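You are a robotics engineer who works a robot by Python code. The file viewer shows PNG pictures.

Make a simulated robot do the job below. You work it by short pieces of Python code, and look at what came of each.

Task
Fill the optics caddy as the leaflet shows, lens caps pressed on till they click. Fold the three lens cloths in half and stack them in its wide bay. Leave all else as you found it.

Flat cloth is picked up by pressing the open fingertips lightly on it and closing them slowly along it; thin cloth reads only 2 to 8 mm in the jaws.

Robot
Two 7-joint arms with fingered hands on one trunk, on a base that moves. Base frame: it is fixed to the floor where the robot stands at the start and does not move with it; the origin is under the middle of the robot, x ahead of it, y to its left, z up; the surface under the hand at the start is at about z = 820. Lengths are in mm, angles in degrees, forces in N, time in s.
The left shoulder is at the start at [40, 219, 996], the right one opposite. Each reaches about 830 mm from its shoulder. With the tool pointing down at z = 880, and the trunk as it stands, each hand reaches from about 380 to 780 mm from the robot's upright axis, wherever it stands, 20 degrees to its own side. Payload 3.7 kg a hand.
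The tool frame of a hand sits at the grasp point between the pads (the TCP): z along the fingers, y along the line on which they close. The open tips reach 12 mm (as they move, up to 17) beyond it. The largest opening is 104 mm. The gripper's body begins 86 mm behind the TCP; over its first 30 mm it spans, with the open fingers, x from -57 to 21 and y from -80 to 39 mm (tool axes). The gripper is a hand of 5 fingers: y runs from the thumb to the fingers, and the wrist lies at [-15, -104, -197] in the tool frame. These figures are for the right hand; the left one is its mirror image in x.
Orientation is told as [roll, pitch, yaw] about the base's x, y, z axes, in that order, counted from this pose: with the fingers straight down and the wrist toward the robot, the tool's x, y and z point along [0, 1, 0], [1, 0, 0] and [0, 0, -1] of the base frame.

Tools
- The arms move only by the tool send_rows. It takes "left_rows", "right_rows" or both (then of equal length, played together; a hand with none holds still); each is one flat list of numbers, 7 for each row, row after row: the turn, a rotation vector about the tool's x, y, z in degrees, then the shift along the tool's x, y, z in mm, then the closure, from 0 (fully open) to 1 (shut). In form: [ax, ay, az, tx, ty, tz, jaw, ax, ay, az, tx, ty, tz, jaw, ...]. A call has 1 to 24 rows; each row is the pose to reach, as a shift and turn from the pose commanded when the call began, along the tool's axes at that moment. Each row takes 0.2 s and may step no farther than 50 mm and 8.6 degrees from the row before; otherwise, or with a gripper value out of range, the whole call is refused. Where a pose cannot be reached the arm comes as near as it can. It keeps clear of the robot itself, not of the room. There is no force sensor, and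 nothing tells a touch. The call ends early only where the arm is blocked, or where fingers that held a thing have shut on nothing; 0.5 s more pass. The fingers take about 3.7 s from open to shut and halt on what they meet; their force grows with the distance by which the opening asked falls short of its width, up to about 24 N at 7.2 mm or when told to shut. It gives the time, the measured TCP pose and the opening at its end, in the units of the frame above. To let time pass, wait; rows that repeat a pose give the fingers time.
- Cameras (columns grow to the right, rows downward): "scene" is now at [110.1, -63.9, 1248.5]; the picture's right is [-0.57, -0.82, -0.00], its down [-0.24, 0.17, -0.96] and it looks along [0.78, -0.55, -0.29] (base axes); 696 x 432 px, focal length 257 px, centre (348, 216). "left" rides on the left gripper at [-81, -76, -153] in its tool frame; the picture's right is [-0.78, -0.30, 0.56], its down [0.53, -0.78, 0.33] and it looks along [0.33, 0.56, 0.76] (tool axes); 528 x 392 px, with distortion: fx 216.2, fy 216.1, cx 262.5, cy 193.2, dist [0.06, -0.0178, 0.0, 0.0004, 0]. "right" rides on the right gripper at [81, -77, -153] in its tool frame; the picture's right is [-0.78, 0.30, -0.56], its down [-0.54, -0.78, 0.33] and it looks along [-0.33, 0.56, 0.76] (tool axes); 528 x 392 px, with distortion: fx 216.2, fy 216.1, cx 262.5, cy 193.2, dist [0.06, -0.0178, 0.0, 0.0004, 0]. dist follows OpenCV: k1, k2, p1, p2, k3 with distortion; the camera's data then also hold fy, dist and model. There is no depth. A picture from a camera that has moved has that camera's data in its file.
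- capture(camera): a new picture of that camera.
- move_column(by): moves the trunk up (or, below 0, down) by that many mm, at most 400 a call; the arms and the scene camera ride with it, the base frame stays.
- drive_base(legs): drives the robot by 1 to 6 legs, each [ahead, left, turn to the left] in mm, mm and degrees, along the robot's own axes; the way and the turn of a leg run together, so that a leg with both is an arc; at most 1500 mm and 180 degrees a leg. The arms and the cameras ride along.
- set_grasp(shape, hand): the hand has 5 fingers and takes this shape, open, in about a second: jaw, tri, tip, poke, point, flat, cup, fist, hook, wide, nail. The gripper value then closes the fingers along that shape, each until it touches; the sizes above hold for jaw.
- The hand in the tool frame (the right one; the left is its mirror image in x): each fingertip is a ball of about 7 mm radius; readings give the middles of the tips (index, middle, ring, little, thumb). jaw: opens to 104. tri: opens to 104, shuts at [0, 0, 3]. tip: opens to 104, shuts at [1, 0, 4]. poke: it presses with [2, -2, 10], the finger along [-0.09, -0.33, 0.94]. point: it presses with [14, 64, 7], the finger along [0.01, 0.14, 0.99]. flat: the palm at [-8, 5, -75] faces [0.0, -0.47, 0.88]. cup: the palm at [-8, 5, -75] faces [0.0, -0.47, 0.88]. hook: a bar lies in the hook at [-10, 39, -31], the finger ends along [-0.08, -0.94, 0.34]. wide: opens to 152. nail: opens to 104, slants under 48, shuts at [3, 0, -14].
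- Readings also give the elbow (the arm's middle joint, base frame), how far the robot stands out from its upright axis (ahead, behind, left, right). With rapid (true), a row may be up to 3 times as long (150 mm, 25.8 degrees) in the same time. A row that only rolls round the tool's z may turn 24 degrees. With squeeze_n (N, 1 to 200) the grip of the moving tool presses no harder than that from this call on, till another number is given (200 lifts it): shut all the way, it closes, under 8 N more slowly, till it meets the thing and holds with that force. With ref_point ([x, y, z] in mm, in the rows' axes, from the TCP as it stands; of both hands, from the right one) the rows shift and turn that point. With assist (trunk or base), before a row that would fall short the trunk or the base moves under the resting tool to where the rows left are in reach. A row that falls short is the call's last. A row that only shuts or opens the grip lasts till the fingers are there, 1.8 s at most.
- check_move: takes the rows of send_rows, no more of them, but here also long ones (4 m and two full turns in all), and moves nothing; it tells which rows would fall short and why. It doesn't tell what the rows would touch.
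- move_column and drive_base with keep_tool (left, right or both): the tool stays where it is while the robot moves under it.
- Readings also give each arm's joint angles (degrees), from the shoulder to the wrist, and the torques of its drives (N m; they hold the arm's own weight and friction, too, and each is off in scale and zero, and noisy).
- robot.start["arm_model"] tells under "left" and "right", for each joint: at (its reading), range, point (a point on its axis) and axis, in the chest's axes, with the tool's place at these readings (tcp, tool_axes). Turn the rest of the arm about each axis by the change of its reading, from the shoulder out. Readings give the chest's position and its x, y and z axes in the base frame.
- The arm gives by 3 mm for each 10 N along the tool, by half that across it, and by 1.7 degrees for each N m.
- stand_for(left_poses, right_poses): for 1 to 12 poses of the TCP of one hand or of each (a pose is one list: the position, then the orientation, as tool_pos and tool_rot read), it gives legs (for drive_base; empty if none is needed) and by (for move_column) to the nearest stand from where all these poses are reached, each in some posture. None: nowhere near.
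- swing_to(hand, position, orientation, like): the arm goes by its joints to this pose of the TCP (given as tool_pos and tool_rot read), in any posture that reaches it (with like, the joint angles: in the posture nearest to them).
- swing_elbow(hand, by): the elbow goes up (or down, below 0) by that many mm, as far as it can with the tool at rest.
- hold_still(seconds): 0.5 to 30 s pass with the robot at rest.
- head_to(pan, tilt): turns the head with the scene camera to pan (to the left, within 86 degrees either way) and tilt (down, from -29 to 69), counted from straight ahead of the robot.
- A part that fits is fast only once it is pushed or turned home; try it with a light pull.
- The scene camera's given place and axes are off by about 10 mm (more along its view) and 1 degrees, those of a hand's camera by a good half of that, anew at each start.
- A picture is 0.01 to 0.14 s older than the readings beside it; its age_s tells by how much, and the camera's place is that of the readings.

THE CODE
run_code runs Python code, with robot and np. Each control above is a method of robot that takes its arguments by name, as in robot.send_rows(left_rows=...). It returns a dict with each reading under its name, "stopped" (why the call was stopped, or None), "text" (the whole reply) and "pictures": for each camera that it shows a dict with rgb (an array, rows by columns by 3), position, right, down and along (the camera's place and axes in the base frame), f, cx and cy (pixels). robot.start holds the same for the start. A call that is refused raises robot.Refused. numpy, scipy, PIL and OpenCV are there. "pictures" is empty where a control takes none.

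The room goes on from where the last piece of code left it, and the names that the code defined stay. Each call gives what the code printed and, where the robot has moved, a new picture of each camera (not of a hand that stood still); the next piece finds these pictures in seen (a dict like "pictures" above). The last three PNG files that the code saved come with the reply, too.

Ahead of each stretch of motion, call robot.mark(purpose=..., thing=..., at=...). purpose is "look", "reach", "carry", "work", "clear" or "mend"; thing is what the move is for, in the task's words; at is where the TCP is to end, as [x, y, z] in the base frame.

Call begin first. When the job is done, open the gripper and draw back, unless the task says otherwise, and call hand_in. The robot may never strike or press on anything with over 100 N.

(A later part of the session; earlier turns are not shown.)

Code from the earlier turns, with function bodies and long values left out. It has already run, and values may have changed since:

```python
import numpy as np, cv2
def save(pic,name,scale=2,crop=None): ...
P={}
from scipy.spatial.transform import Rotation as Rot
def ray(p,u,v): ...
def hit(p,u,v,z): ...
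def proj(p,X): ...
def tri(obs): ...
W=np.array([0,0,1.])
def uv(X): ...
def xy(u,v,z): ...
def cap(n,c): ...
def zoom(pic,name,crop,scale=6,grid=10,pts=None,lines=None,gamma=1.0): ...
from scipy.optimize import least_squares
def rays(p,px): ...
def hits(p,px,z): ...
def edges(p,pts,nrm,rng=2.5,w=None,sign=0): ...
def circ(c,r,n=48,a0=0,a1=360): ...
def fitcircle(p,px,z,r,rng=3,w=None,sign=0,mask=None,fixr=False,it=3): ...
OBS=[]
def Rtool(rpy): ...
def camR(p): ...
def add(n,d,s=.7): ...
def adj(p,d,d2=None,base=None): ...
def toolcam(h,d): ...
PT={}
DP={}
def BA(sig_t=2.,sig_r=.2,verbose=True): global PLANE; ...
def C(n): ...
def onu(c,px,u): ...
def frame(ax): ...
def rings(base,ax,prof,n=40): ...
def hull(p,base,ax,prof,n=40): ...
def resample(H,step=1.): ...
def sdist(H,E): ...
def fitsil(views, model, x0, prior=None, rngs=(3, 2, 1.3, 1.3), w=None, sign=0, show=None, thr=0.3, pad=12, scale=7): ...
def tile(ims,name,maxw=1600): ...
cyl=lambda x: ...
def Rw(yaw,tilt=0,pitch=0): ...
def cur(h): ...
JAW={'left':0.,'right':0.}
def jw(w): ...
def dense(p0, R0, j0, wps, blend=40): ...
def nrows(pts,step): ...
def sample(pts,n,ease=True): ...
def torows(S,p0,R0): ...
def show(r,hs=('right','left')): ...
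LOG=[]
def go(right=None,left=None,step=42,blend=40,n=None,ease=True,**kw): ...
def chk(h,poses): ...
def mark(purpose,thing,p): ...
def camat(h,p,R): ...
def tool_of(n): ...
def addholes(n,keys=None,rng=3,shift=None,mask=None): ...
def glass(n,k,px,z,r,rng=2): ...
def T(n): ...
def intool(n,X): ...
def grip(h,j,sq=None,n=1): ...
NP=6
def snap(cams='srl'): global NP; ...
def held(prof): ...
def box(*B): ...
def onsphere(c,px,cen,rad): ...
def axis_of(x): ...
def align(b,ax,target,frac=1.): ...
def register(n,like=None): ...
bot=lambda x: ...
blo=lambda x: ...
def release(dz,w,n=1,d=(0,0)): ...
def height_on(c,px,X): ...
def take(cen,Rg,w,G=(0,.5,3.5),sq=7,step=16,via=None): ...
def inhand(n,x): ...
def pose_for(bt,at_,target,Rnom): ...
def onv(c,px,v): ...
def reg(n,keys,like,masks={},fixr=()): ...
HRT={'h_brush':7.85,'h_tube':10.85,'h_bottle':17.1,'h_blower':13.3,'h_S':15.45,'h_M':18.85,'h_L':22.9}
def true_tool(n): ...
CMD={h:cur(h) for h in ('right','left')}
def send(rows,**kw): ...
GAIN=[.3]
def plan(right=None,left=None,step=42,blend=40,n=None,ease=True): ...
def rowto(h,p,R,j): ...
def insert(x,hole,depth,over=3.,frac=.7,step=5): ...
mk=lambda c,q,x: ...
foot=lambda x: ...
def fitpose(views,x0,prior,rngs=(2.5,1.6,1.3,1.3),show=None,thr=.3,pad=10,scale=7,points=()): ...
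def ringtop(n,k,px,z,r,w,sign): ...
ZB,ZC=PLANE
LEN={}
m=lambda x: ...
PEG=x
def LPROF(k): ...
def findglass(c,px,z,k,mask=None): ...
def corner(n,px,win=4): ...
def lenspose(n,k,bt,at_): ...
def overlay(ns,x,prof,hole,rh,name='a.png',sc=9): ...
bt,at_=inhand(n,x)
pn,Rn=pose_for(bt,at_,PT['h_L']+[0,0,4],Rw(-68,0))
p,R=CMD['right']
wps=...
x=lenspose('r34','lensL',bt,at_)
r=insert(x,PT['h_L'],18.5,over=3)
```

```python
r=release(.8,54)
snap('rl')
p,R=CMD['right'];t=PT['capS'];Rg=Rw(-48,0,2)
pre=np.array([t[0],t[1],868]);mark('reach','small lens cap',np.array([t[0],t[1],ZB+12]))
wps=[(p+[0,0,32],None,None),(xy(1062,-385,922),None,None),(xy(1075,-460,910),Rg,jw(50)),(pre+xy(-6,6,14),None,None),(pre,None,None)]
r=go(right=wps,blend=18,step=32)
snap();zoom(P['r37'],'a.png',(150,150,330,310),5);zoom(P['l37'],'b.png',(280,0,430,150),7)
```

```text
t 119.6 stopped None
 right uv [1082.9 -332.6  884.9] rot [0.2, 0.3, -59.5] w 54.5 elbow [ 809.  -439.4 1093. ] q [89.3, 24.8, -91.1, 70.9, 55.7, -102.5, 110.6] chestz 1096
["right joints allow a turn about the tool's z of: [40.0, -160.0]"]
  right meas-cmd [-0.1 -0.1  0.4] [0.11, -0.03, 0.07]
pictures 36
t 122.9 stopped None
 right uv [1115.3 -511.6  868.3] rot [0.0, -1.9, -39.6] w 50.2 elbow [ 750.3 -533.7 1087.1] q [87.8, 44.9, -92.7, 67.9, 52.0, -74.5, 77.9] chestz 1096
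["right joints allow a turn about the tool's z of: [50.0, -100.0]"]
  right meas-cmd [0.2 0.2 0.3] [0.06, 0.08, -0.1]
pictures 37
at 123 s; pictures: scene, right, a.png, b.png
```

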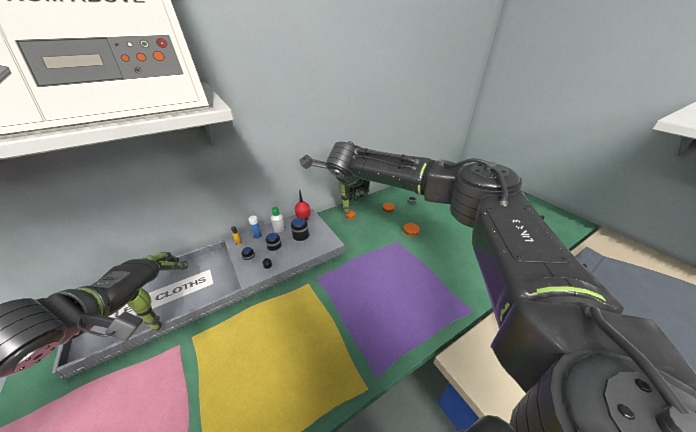

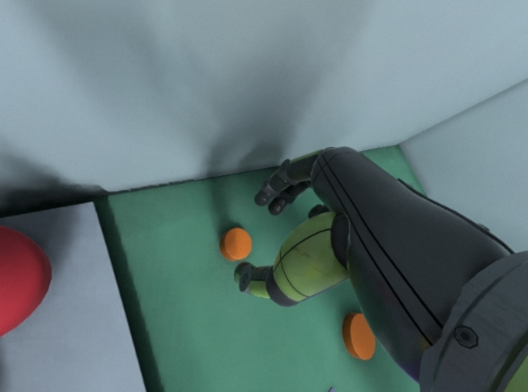

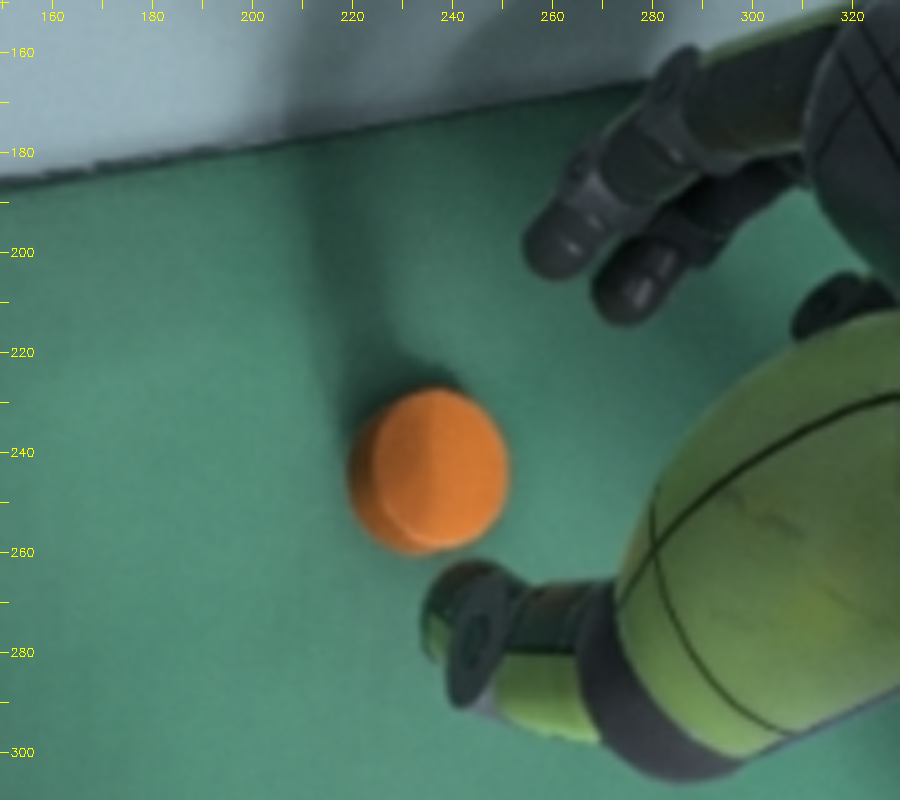

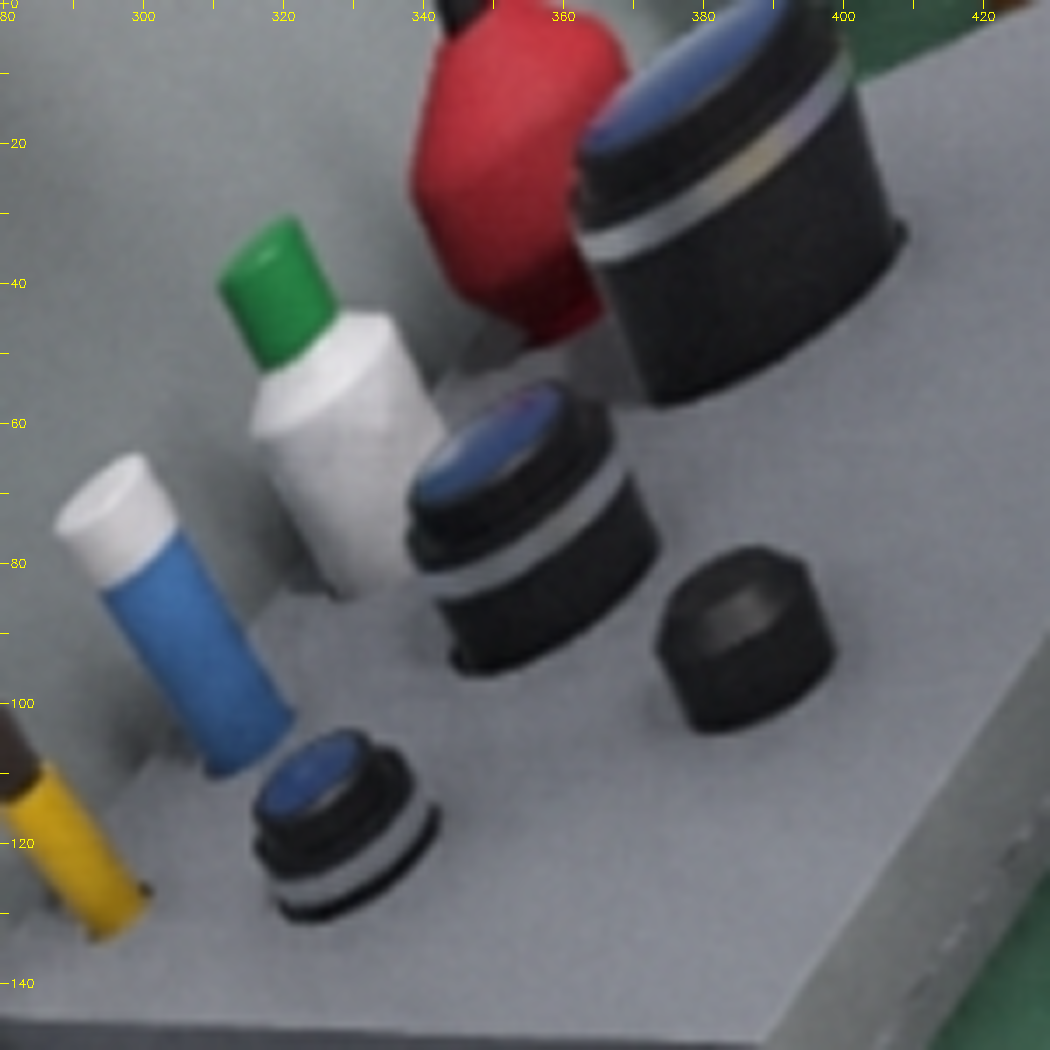

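```python
DP['l37']=DP['l32']=DP['l28']=DP['l4']
# register the left view by the peg and the pocket rims
def regpeg(n,like):
    DP[n]=DP[like].copy();c=C(n);prof=[(PEG[2],0),(PEG[2],PEG[3]),(PEG[4],PEG[5])];X=np.array([PEG[0],PEG[1],ZC])
    H=hull(c,X,W,prof);q,nn=resample(H);e,s=edges(c,q,nn,2.5,[1,1,1],1);e=e[s>.3*np.median(s)]
    sol=least_squares(lambda d:sdist(H+d,e),[0,0],loss='soft_l1',f_scale=.3)
    PT['peg']=X+[0,0,8];OBS[:]=[o for o in OBS if not(o[0]==n and o[1]=='peg')];OBS.append((n,'peg',proj(c,PT['peg'])+sol.x,.2));print(n,'peg shift',sol.x);register(n,like)
regpeg('l37','l4');regpeg('r30','r30');regpeg('r31','r30')
reg('r35',['h_L'],'r34',{'h_L':lambda q:(q[:,1]>236)&(q[:,0]<231)})
TOP={}
for k,h,vs in (('lensS','h_S',['r30','r31','l37']),('lensM','h_M',['r34','r35','l37'])):
    X=PT[h]+[0,0,LEN[k]['H']-19];o=[]
    for n in vs:
        f=findglass(C(n),proj(C(n),X),X[2],k);o.append((C(n),*f['px']));print(k,n,uv(f['c']-X),round(f['r'],2),round(f['res'],2))
    A=np.zeros((3,3));b=np.zeros(3)
    for c,u_,v_ in o:
        oo,d=ray(c,u_,v_);M=np.eye(3)-np.outer(d,d);A+=M;b+=M@oo
    TOP[k]=np.linalg.solve(A,b);print(k,'top-hole',uv(TOP[k]-PT[h]),'depth',LEN[k]['H']-(TOP[k][2]-ZC))
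OR=([1,-1,0],-1);CP=lambda k:[(LEN[k]['r'],0),(LEN[k]['r'],LEN[k]['H'])]
x,res=fitpose([(T(n),None,lambda x:[(x[5],0),(x[5],x[6])],*OR) for n in ('r37','r28','r16')],[*PT['capS'][:2],ZB,0,0,15,11.5],[3,3,3,.02,.02,1,2],show='a.png');print(uv(x[:3]),x[5:],res)
LEN['capS']=dict(r=x[5],H=x[6])
xc,res=fitpose([(T('r37'),None,CP('capS'),*OR)],x[:5],[3,3,.5,.02,.02]);print(uv(xc[:3]),res)
```

```text
l37 peg shift [ 0.  -0.4]
reg l37 [0.1, 0.08, 0.09, -0.51, 0.69, -0.19] rms 0.01
r30 peg shift [0.5 0.1]
reg r30 [-0.04, -0.0, -0.0, -0.14, -0.1, 0.82] rms 0.45
r31 peg shift [ 0.3 -0.1]
reg r31 [-0.03, -0.01, -0.01, -0.08, 0.06, 0.71] rms 0.0
reg r35 [-0.01, 0.01, 0.03, -0.18, -0.18, 1.0] rms 0.01
['h_L d45.8 res0.06 n10']
reg r35 [-0.01, 0.01, 0.03, -0.18, -0.19, 1.01] rms 0.01
lensS r30 [-1.3 -0.3  0. ] 9.03 0.04
lensS r31 [-1.3 -0.2  0. ] 9.04 0.08
lensS l37 [-0.2 -0.3  0. ] 8.9 0.22
lensS top-hole [-1.1  0.  19.9] depth 18.50785376924466
lensM r34 [-1.  -1.2  0. ] 12.51 0.06
lensM r35 [-1.1 -1.2  0. ] 12.52 0.05
lensM l37 [-1.4  0.1  0. ] 11.72 0.32
lensM top-hole [-0.9 -1.1 31.4] depth 19.279688172724832
[1115.1 -511.5  818.8] [14.8 11.9] [0.03, 0.0, 0.01]
[1115.1 -511.5  818.9] [0.01]
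at 123 s; pictures: a.png
```

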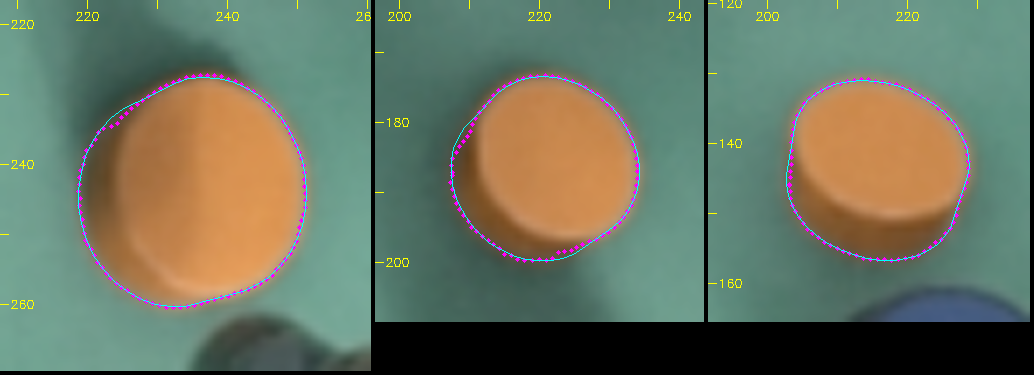

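```python
r=take(xc[:3]+[0,0,7.9],Rg,42,G=(0,0,3.5),sq=16,step=13)
snap('r');n='r%d'%NP
zoom(P[n],'b.png',(210,190,300,280),9,gamma=.7,lines=[hull(T(n),xc[:3],W,CP('capS'))])
```

```text
t 125.9 stopped None
 right uv [1115.  -511.2  830.7] rot [0.0, -1.9, -39.7] w 20.5 elbow [ 751.9 -530.1 1069.9] q [83.7, 44.1, -92.8, 66.6, 50.0, -71.2, 80.0] chestz 1096
["right joints allow a turn about the tool's z of: [50.0, -90.0]"]
  right meas-cmd [-0.   0.2  0.4] [0.06, 0.08, -0.2]
aim [1115.  -511.4  830.3] [[8.4, 14.3, 3.7], [-10.4, 14.5, 3.7], [-25.2, -7.1, -61.6], [-35.9, -8.9, -67.4], [0.5, -23.3, 3.0]]
pictures 38
at 126 s; pictures: scene, right, b.png
```

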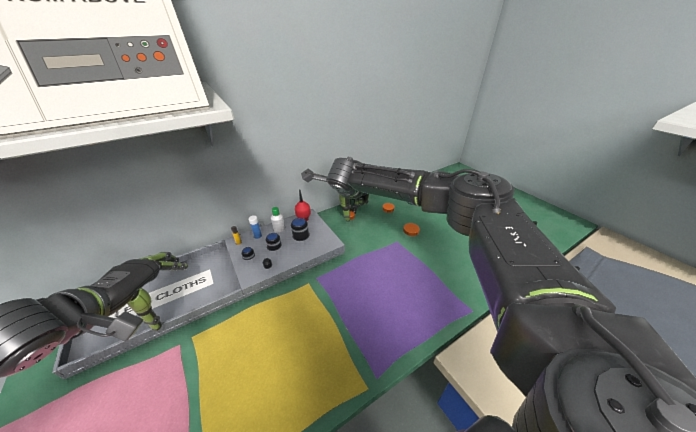

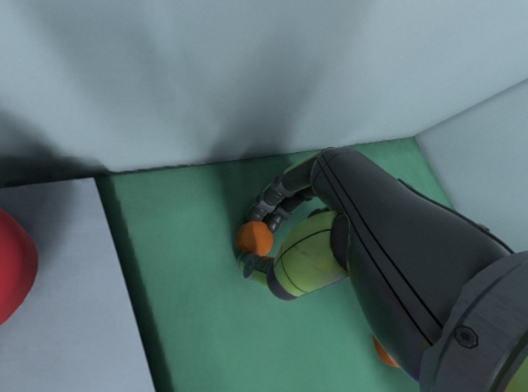

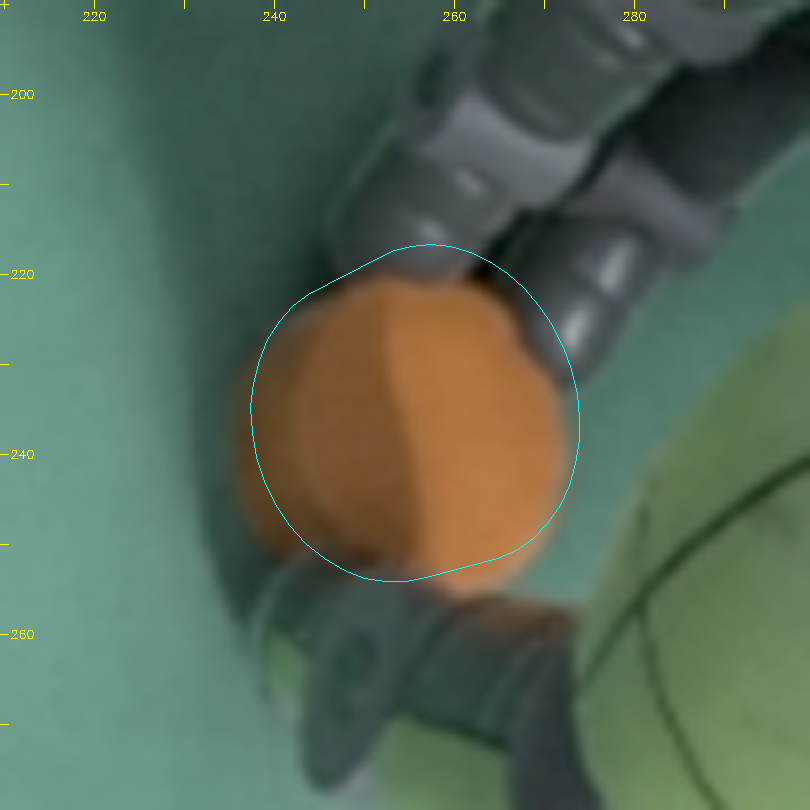

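```python
capmask=box((230,228,243,250),(268,234,280,250),(260,248,272,254))
x,res=fitpose([(T('r38'),capmask,CP('capS'),*OR)],[*(xc[:3]-3*Rg[:,1]*[1,1,0]),0,0],[3,3,.05,.05,.05],show='a.png');print(uv(x[:3]),res)
bt,at_=inhand('r38',x);print(bt,at_*57.3)
pn,Rn=pose_for(bt,at_,TOP['lensS']+[0,0,4],Rw(-52,0,2));print(uv(pn))
p,R=CMD['right']
wps=[(p+xy(-10,0,35),None,None),(xy(1050,-470,915),None,None),(xy(1030,-340,928),Rn,None),(xy(1060,-215,915),None,None),(pn+xy(-3,0,10),Rn,None),(pn,Rn,None)]
mark('carry','small lens cap',pn-[0,0,10])
r=go(right=wps,blend=24,step=36);print(r['right_fingertips'])
snap();tile([zoom(P['r39'],None,(210,190,300,280),9,gamma=.7),zoom(P['l39'],None,(295,75,365,145),11,gamma=.7),zoom(P['s39'],None,(220,220,280,275),10,gamma=.7)],'b.png')
```

```text
[1113.5 -508.7  818.9] [0.0]
[ 0.5 -3.9 11.9] [  0.    1.8 -57.3]
[1086.3 -195.9  886.2]
t 129.7 stopped None
 right uv [1086.2 -196.1  885.7] rot [-0.1, -2.1, -43.1] w 19.1 elbow [ 828.5 -355.4 1090.9] q [89.1, 9.2, -91.6, 67.1, 52.6, -100.4, 106.4] chestz 1096
["right joints allow a turn about the tool's z of: [40.0, -150.0]"]
  right meas-cmd [-0.  -0.2 -0.5] [-0.25, -0.11, 0.4]
[[9.3, 13.2, 3.7], [-10.4, 14.5, 3.7], [-25.2, -4.1, -64.8], [-36.6, -6.1, -69.4], [0.5, -23.3, 3.0]]
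pictures 39
at 130 s; pictures: scene, right, a.png, b.png
```

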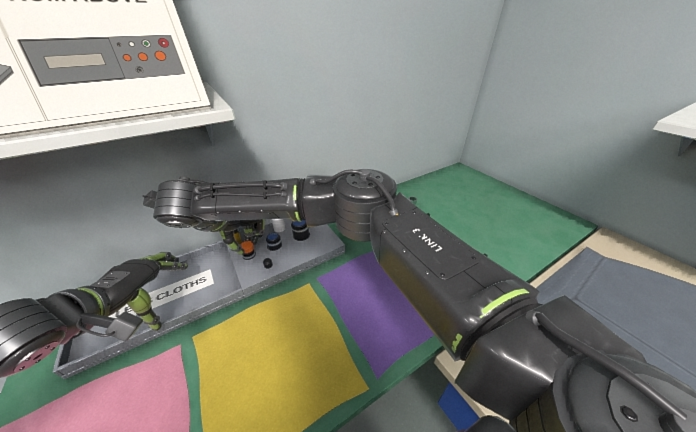

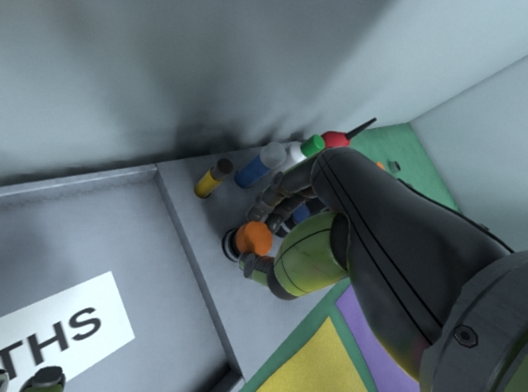

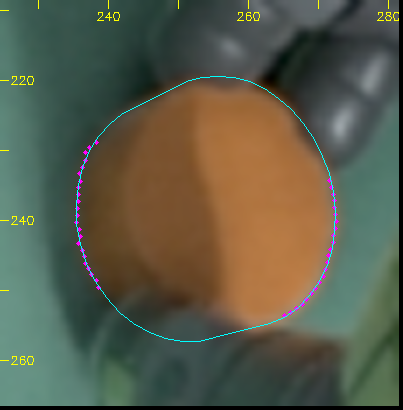

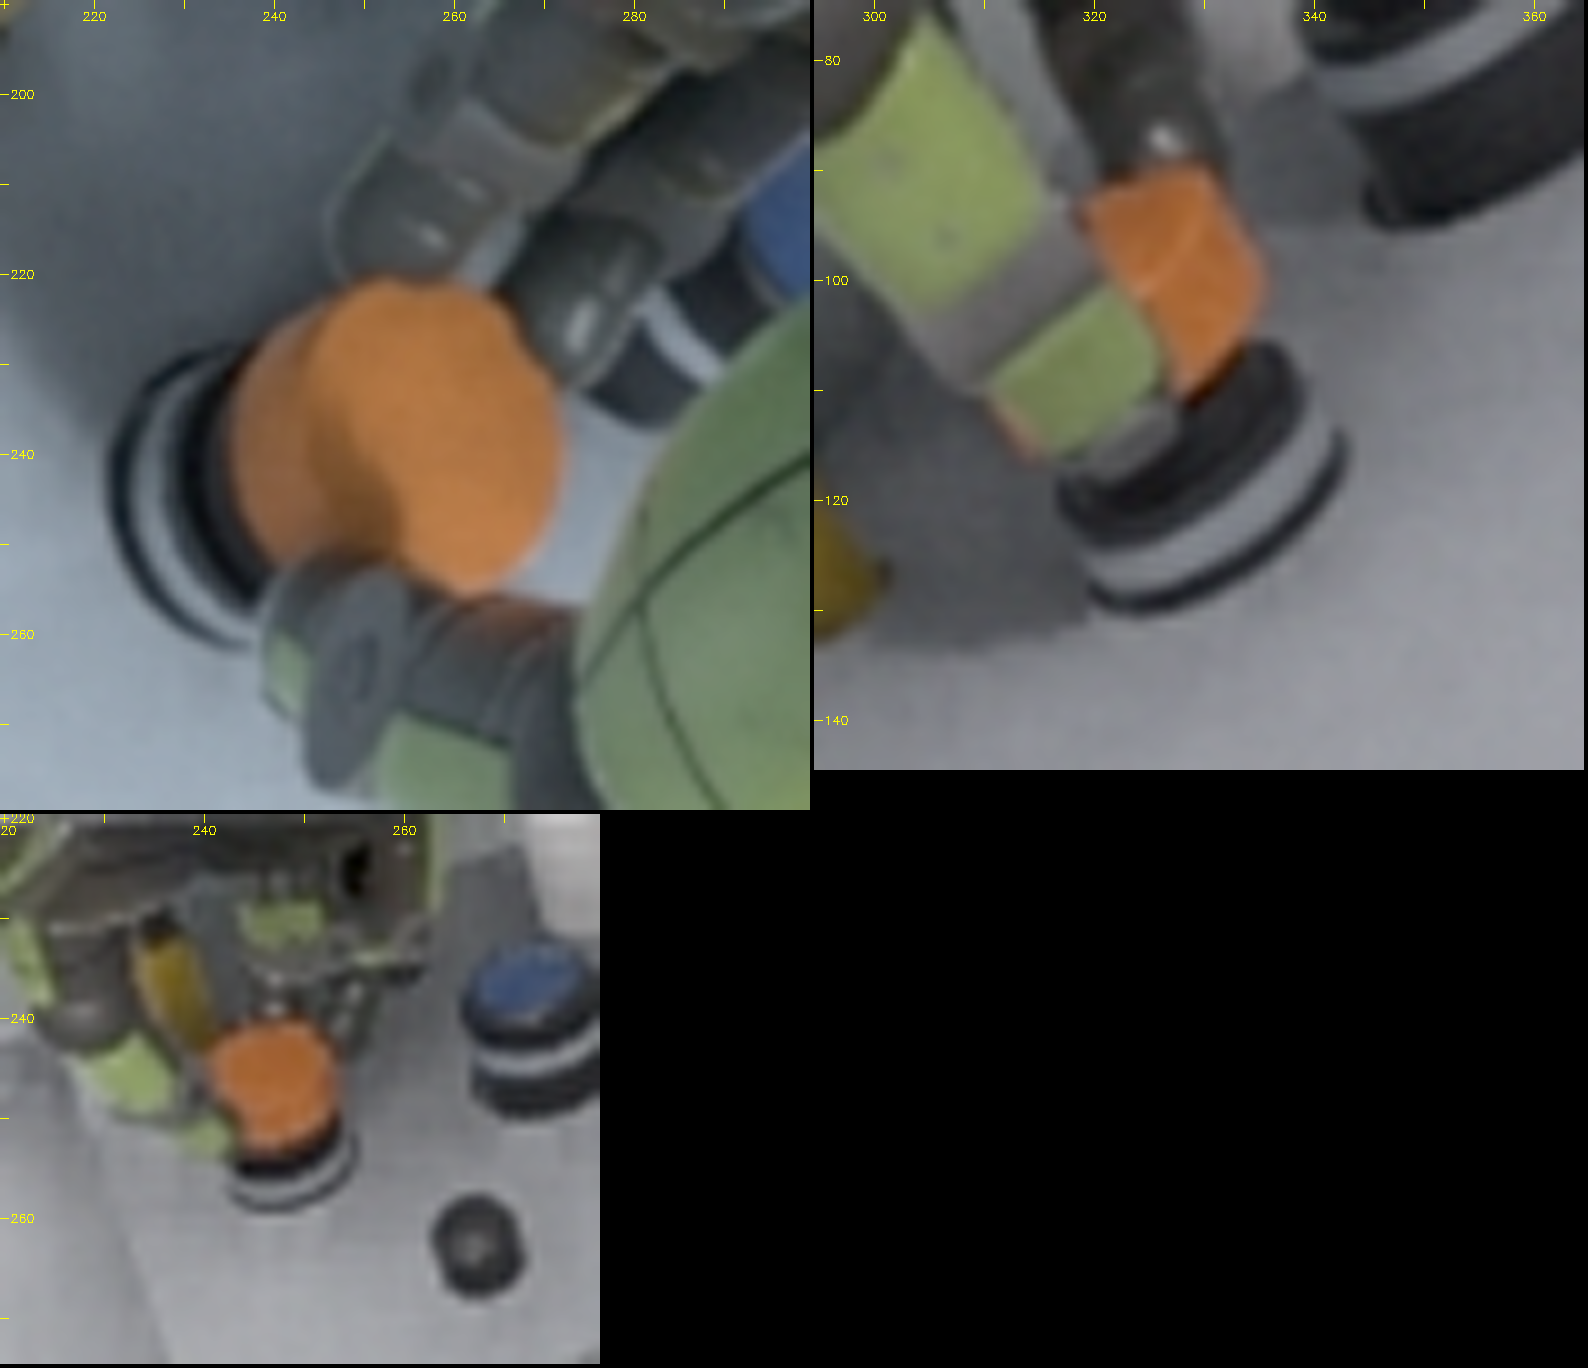

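```python
DP['r39']=DP['r26'];c=C('r39')
for k in ('lab1','lab2'):
    q=corner('r39',proj(c,PT[k]));print(k,q-proj(c,PT[k]));OBS.append(('r39',k,q,.5))
reg('r39',['h_S'],'r26',{'h_S':lambda q:(q[:,1]>232)&(q[:,0]<234)})
regpeg('l39','l26');regpeg('s39','s7')
p,R=true_tool('r39');x=np.r_[p+R@bt,np.degrees(uv(R@at_)[:2])];print('by in-hand',uv(x[:3]-TOP['lensS']),x[3:])
x2,res=fitpose([(C('r39'),capmask,CP('capS'),*OR),(C('l39'),box((326,88,340,110),(308,111,314,118)),CP('capS'),*OR),(C('s39'),box((244,243,256,256)),CP('capS'),*OR)],x,[3,3,3,3,3],show='a.png',scale=9);print('fit',uv(x2[:3]-TOP['lensS']),x2[3:],res)
foot_=lambda k:TOP[k]-[0,0,LEN[k]['H']]
ims=[]
for n in ('r39','l39'):
    h=hull(C(n),x[:3],axis_of(x),CP('capS'));L=LEN['lensS'];b=foot_('lensS')
    ims.append(zoom(C(n),None,(*(h.min(0)-18),*(h.max(0)+16)),10,gamma=.55,lines=[h,proj(C(n),circ(b+[0,0,L['hs']],L['r'])),proj(C(n),circ(b+[0,0,L['hs']],L['rn'])),proj(C(n),circ(PT['h_S'],HRT['h_S']))]))
tile(ims,'b.png')
```

```text
lab1 [-0.  -0.3]
lab2 [-0.  -0.5]
reg r39 [-0.01, 0.01, 0.04, -0.19, -0.04, 1.33] rms 0.17
['h_S d30.9 res0.13 n17']
reg r39 [-0.01, 0.01, 0.04, -0.2, -0.04, 1.36] rms 0.16
l39 peg shift [ 0.1 -0.1]
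reg l39 [0.05, 0.03, 0.01, -0.37, 1.02, -0.48] rms 0.0
s39 peg shift [-0.  0.]
reg s39 [-0.0, 0.0, -0.02, 0.15, -0.16, -0.04] rms 0.0
by in-hand [ 0.4 -0.5  4.8] [-0.   0.2]
fit [ 0.1 -1.2  3.2] [-1.9  1.4] [0.1, 0.04, 0.08]
at 130 s; pictures: a.png, b.png
```

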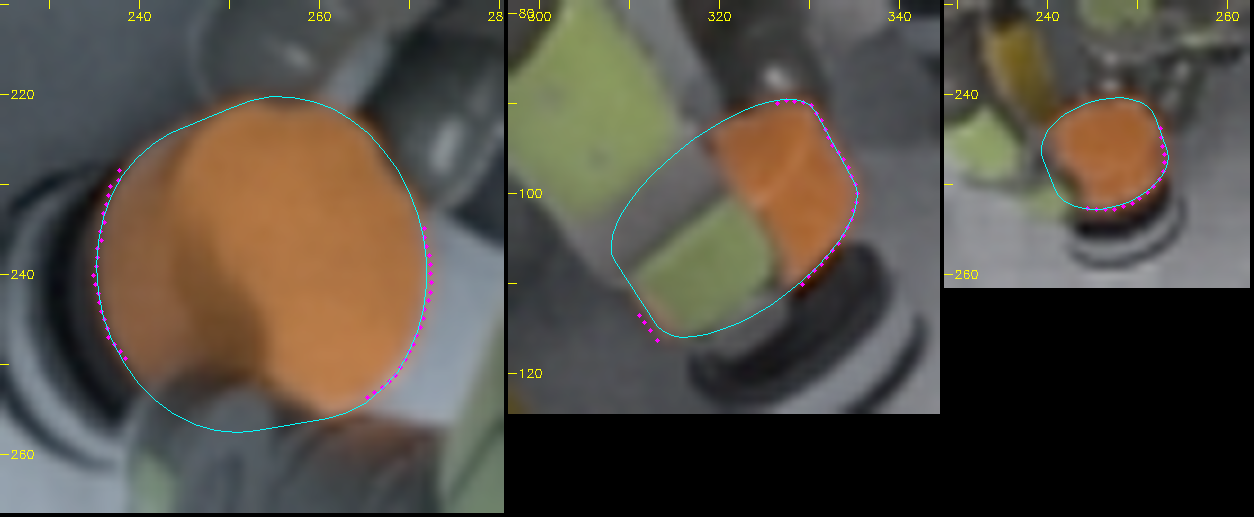

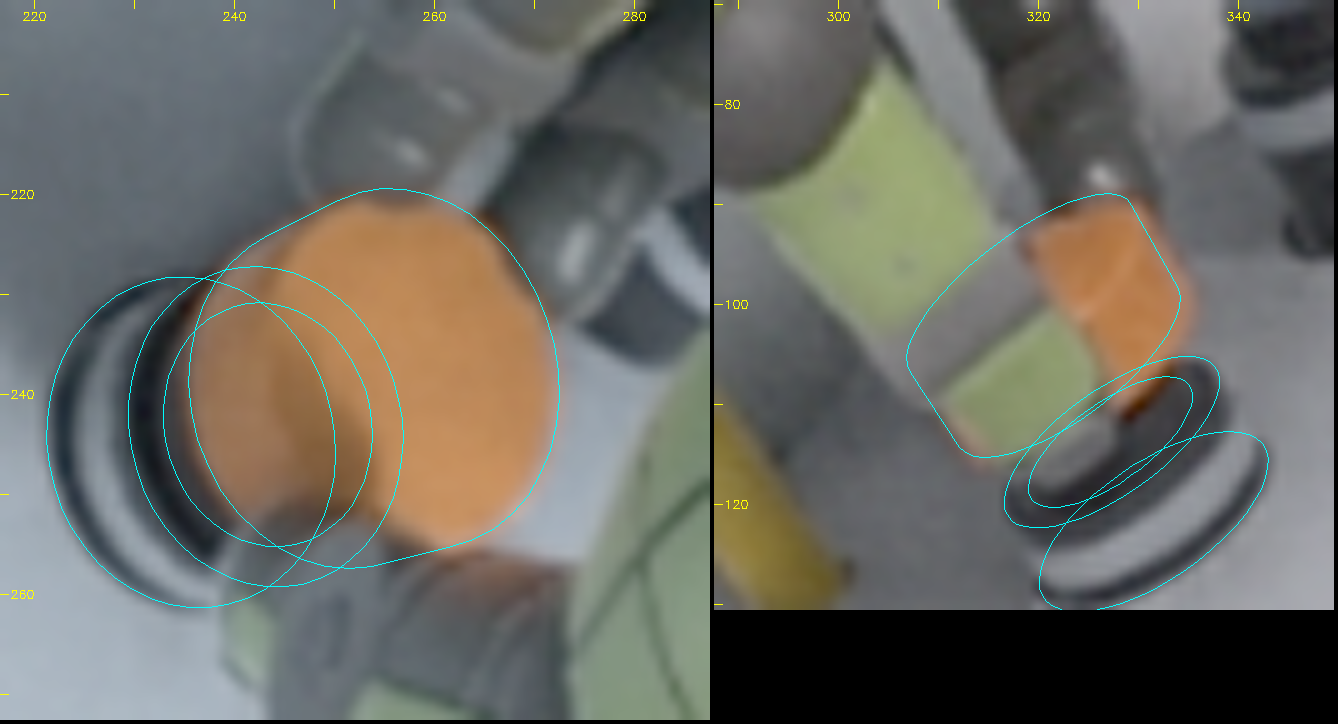

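```python
x=np.r_[TOP['lensS']+xy(.15,-1.0,3.5),-.9,.7]
mark('work','small lens cap',cur('right')[0]-[0,0,10])
pn,Rn=align(x[:3],axis_of(x),TOP['lensS']+xy(.5,0,2.),1.)
rows=[rowto('right',pn-[0,0,z],Rn,1) for z in (0,1.5,3.5,5.5)];print(uv(pn))
r=send({'right':np.array(rows)});print(r['right_fingertips'],r['right_joint torques'],LOG[-2]['right_joint torques'])
snap('rl');tile([zoom(P['r40'],None,(210,190,300,280),9,gamma=.7),zoom(P['l40'],None,(295,75,365,145),11,gamma=.7)],'b.png')
```

```text
[1086.8 -195.3  884.1]
t 131.0 stopped None
 right uv [1086.3 -195.5  878.8] rot [-0.5, -1.1, -43.1] w 19.1 elbow [ 828.7 -354.4 1086.9] q [88.4, 9.0, -91.4, 66.1, 52.8, -99.8, 105.8] chestz 1096
["right joints allow a turn about the tool's z of: [40.0, -150.0]"]
  right meas-cmd [-0.4 -0.3  0.2] [-0.17, 0.01, -0.01]
[[9.3, 13.2, 3.7], [-10.4, 14.5, 3.7], [-25.2, -4.1, -64.8], [-36.6, -6.1, -69.4], [0.5, -23.3, 3.0]] [13.34, 0.21, 4.17, 0.33, -0.56, -0.47, -0.08] [13.47, 0.41, 4.32, 0.06, -0.55, -0.3, -0.14]
pictures 40
at 131 s; pictures: scene, right, b.png
```

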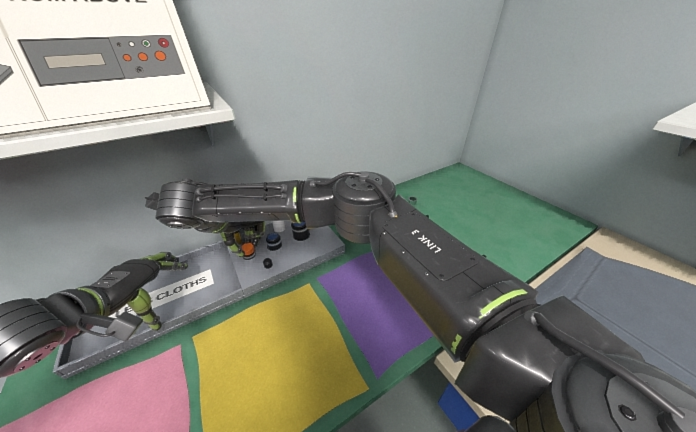

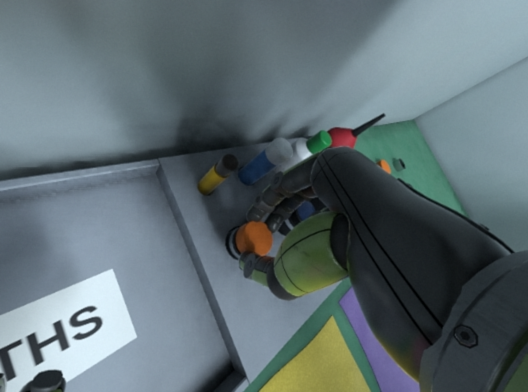

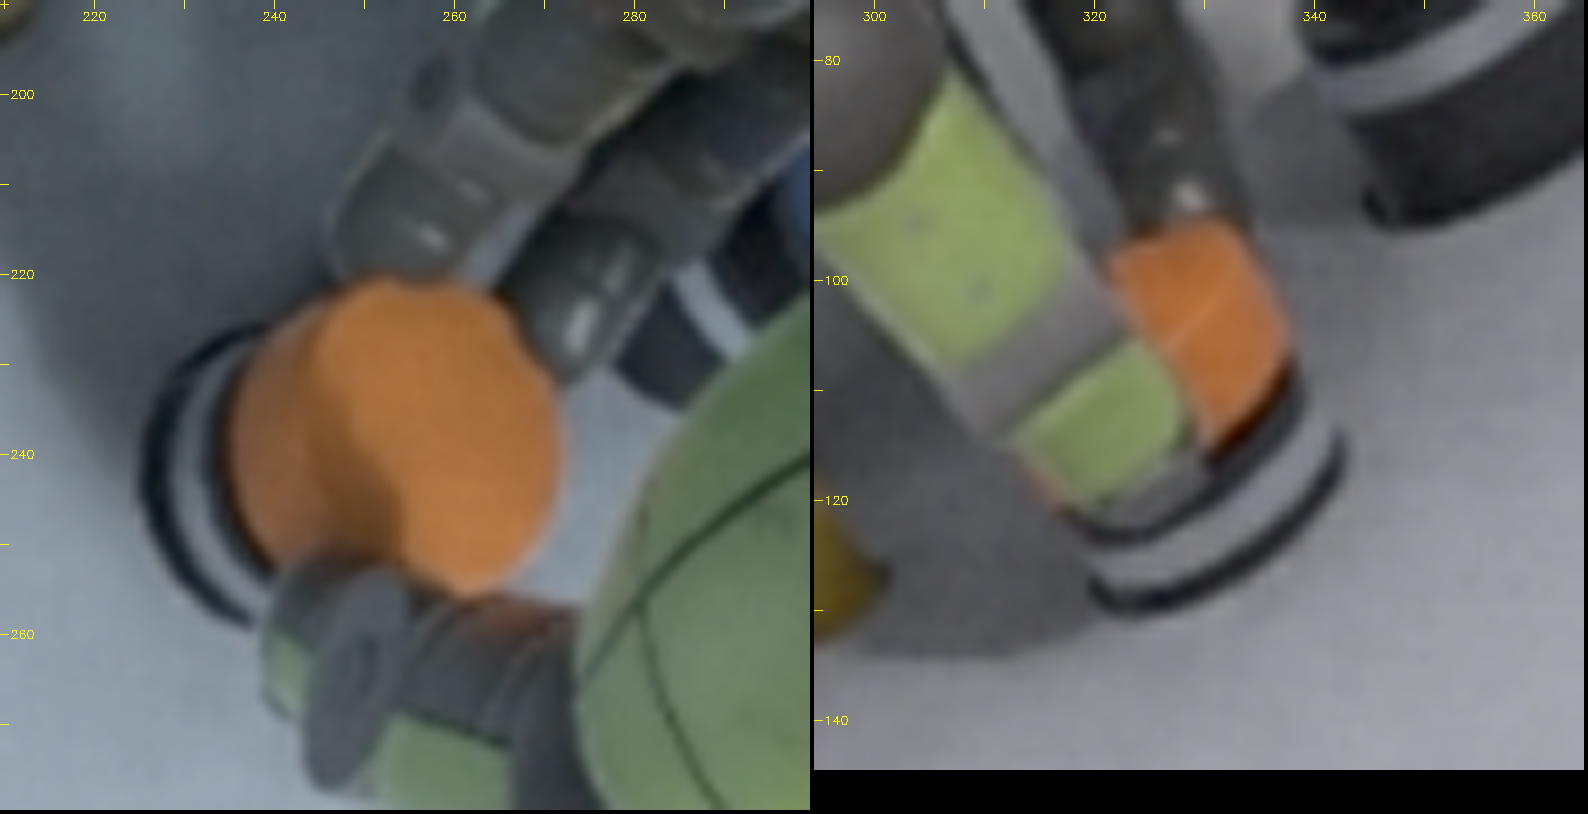

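```python
def push(dzs,j=None,**kw):
    GAIN[0]=0;p,R=CMD['right'];j=JAW['right'] if j is None else j
    r=send({'right':np.array([rowto('right',p+[0,0,z],R,j) for z in dzs])},**kw);GAIN[0]=.3
    print(r['right_fingertips'],r['right_joint torques']);return r
r=push([-2,-4,-6,-7.5,-9])
snap('rl');tile([zoom(P['r41'],None,(210,190,300,280),9,gamma=.7),zoom(P['l41'],None,(295,75,365,145),11,gamma=.7)],'b.png')
```

```text
t 132.3 stopped None
 right uv [1086.3 -194.8  874.5] rot [-0.3, -1.3, -43.2] w 19.5 elbow [ 828.9 -352.5 1084.1] q [87.8, 8.8, -91.4, 65.7, 52.2, -99.4, 106.0] chestz 1096
["right joints allow a turn about the tool's z of: [40.0, -150.0]"]
  right meas-cmd [-0.3  0.5  4.8] [-0.11, -0.28, -0.1]
[[9.3, 13.2, 3.7], [-9.3, 13.4, 3.9], [-25.2, -4.1, -64.8], [-36.6, -6.1, -69.4], [-1.5, -22.6, 3.4]] [9.68, -0.07, 2.52, 0.18, 0.25, 0.01, -0.18]
pictures 41
at 132 s; pictures: scene, right, b.png
```

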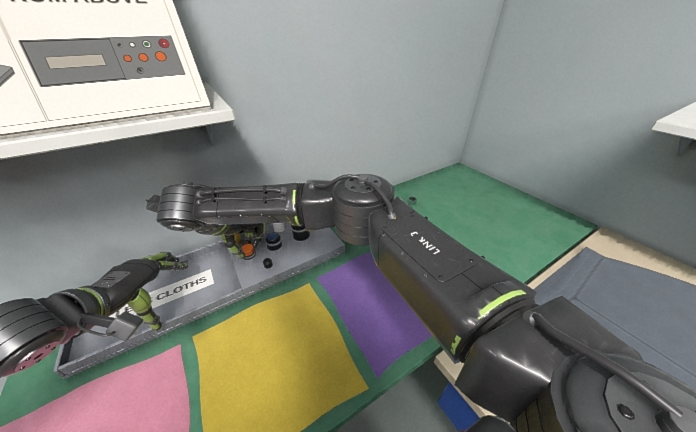

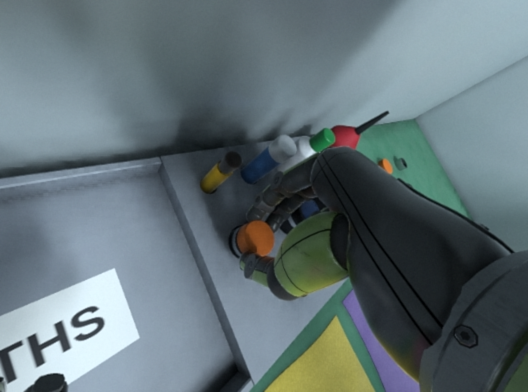

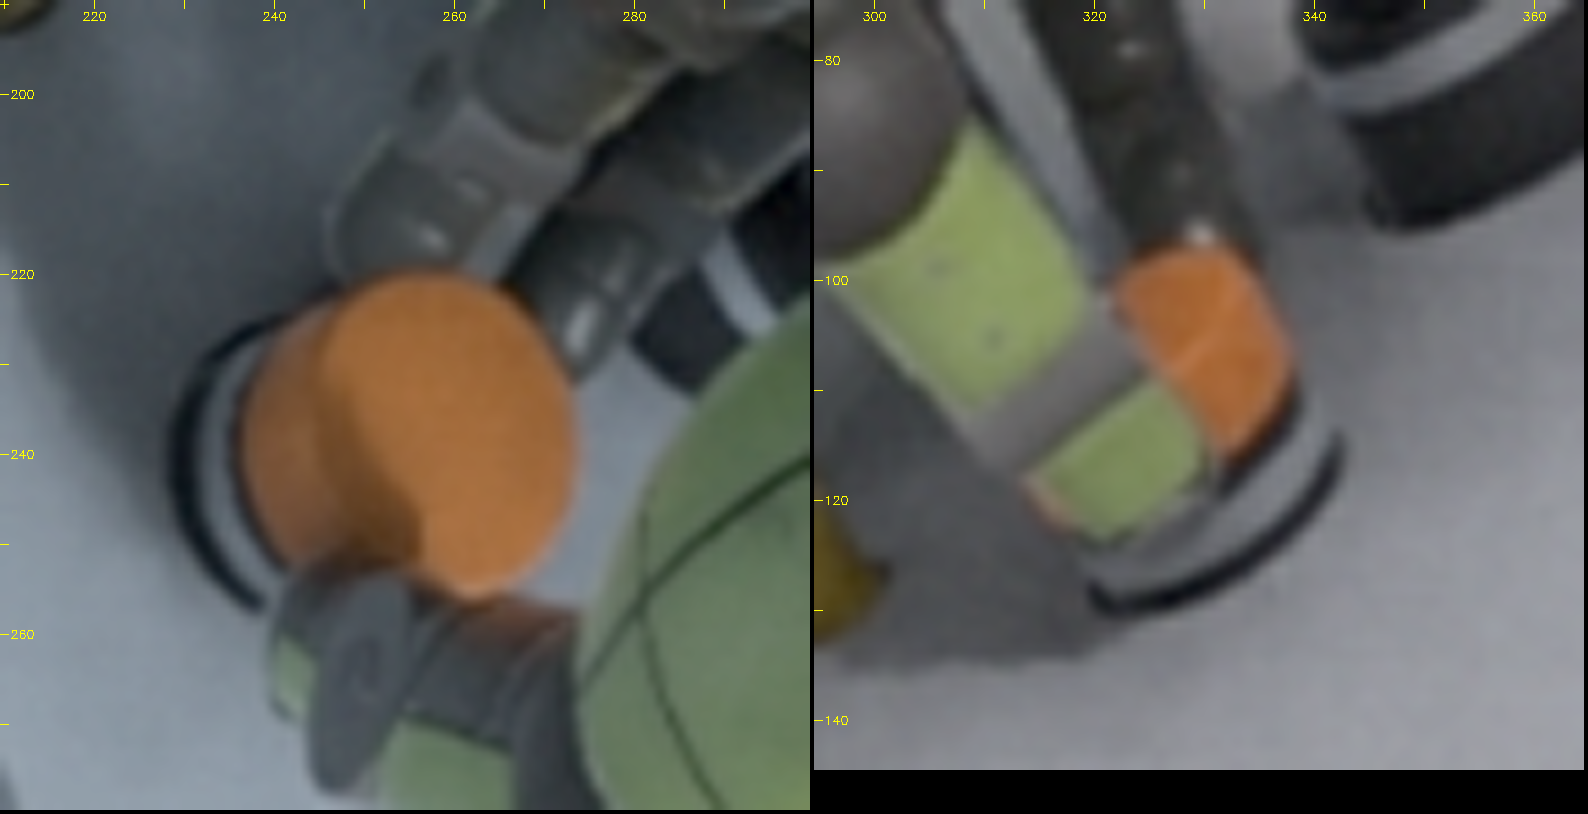

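```python
AM=robot.start['arm_model']
def armJ(r,h='right'):
    m=AM[h];q=np.radians(np.array(r[h+'_joint angles'])-m['at']);pts=[np.array(p,float) for p in m['point']];ax=[np.array(a,float) for a in m['axis']];tcp=np.array(m['tcp'],float)
    for i in range(7):
        Q=Rot.from_rotvec(ax[i]*q[i]).as_matrix()
        for j in range(i+1,7): pts[j]=pts[i]+Q@(pts[j]-pts[i]);ax[j]=Q@ax[j]
        tcp=pts[i]+Q@(tcp-pts[i])
    A=np.array(r['chest axes']).T
    return np.array([A@np.cross(ax[i],tcp-pts[i])/1000 for i in range(7)]),[A@p+r['chest position'] for p in pts]
def force(r,r0,h='right'):
    J,_=armJ(r,h);dt=np.array(r[h+'_joint torques'])-r0[h+'_joint torques'];w=1/np.array([.3,.3,.2,.2,.06,.06,.06])
    return uv(-np.linalg.lstsq(J*w[:,None],dt*w,rcond=None)[0])
print('force on hand',force(LOG[-1],LOG[-2]))
def capheight(i,k,lens,lm,rm=None,like=('r39','l39')):
    regpeg('l%d'%i,like[1]);L=LEN[lens]
    x0=np.r_[TOP[lens]-[0,0,L['H']-L['hs']],0,0]
    x,res=fitpose([(C('l%d'%i),lm,CP(k),*OR)],x0,[.3,.3,5,.5,.5],show='a.png',scale=12);print('cap bottom over shoulder',uv(x[:3]-x0[:3]),x[3:],res);return x
capheight(41,'capS','lensS',box((327,93,342,115),(310,117,317,125)))
capheight(40,'capS','lensS',box((327,90,342,114),(310,115,317,123)))
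tile([zoom(P[n],None,(310,90,350,135),12,gamma=.6) for n in ('l37','l40','l41')],'b.png')
```

```text
force on hand [-1.  -0.9  7.7]
l41 peg shift [0.1 0.1]
reg l41 [0.05, 0.03, 0.01, -0.33, 1.02, -0.43] rms 0.0
cap bottom over shoulder [0.  0.1 0.4] [-0.  0.] [0.01]
l40 peg shift [-0.  0.]
reg l40 [0.05, 0.03, 0.0, -0.38, 1.0, -0.48] rms 0.0
cap bottom over shoulder [-0.1 -0.3  3.1] [-0.1 -0. ] [0.08]
at 132 s; pictures: a.png, b.png
```

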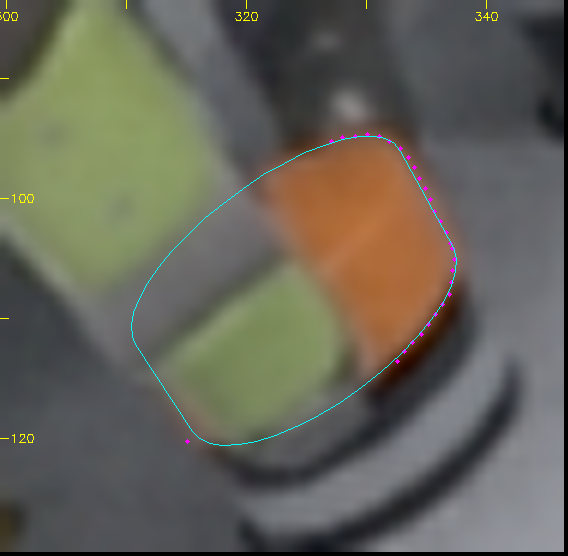

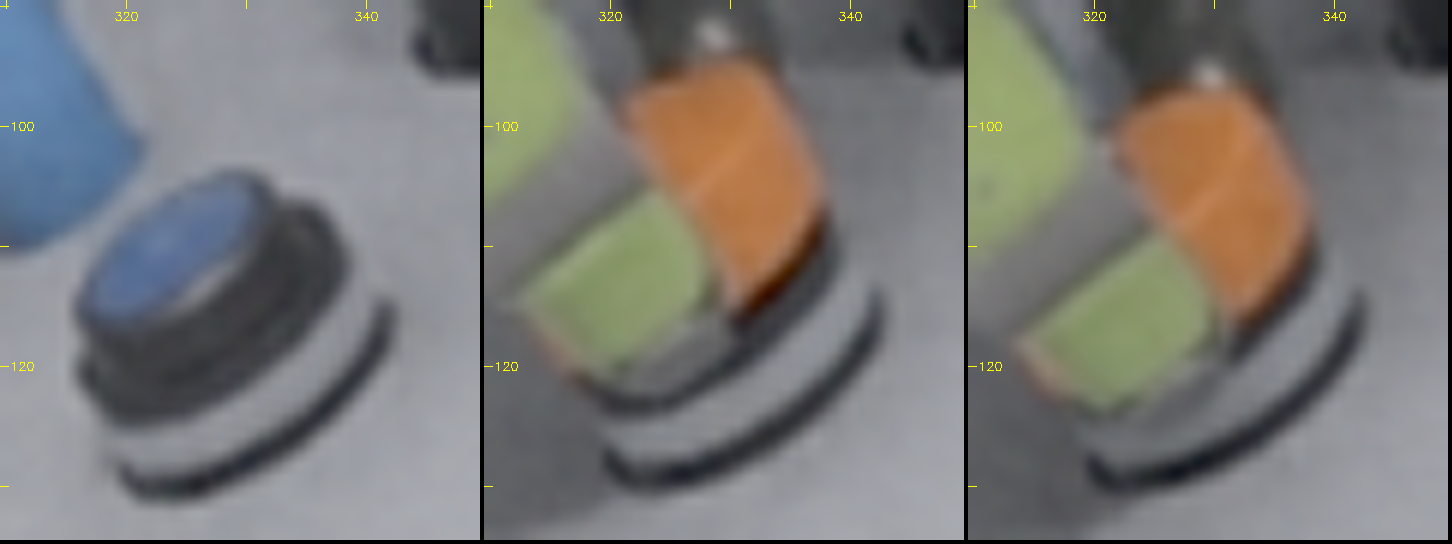

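```python
base=LOG[-2]
r=push([-2,-4,-6,-7],squeeze_n=24);print('force',force(LOG[-1],base))
snap('rl');capheight(42,'capS','lensS',box((328,94,342,115),(310,117,317,125)))
tile([zoom(P['r42'],None,(210,190,300,280),9,gamma=.7),zoom(P['l42'],None,(295,75,365,145),11,gamma=.7)],'b.png')
```

```text
t 133.4 stopped None
 right uv [1087.3 -194.7  871.8] rot [-0.1, -1.3, -43.1] w 18.2 elbow [ 828.9 -352.6 1082. ] q [87.4, 8.8, -91.4, 65.5, 51.8, -99.0, 106.1] chestz 1096
["right joints allow a turn about the tool's z of: [40.0, -150.0]"]
  right meas-cmd [0.6 0.6 9.1] [0.04, -0.41, 0.0]
[[7.1, 13.2, 3.6], [-9.6, 12.5, 3.5], [-25.2, -4.1, -64.8], [-36.6, -6.1, -69.4], [-1.5, -22.6, 3.4]] [6.57, 0.19, 1.03, -0.03, 0.81, -0.11, -0.28]
force [-0.6 -0.  13.1]
pictures 42
l42 peg shift [-0.   0.1]
reg l42 [0.04, 0.03, 0.0, -0.36, 0.99, -0.43] rms 0.0
cap bottom over shoulder [-0.1 -0.1 -0.4] [-0.1 -0. ] [0.1]
at 133 s; pictures: scene, a.png, b.png
```

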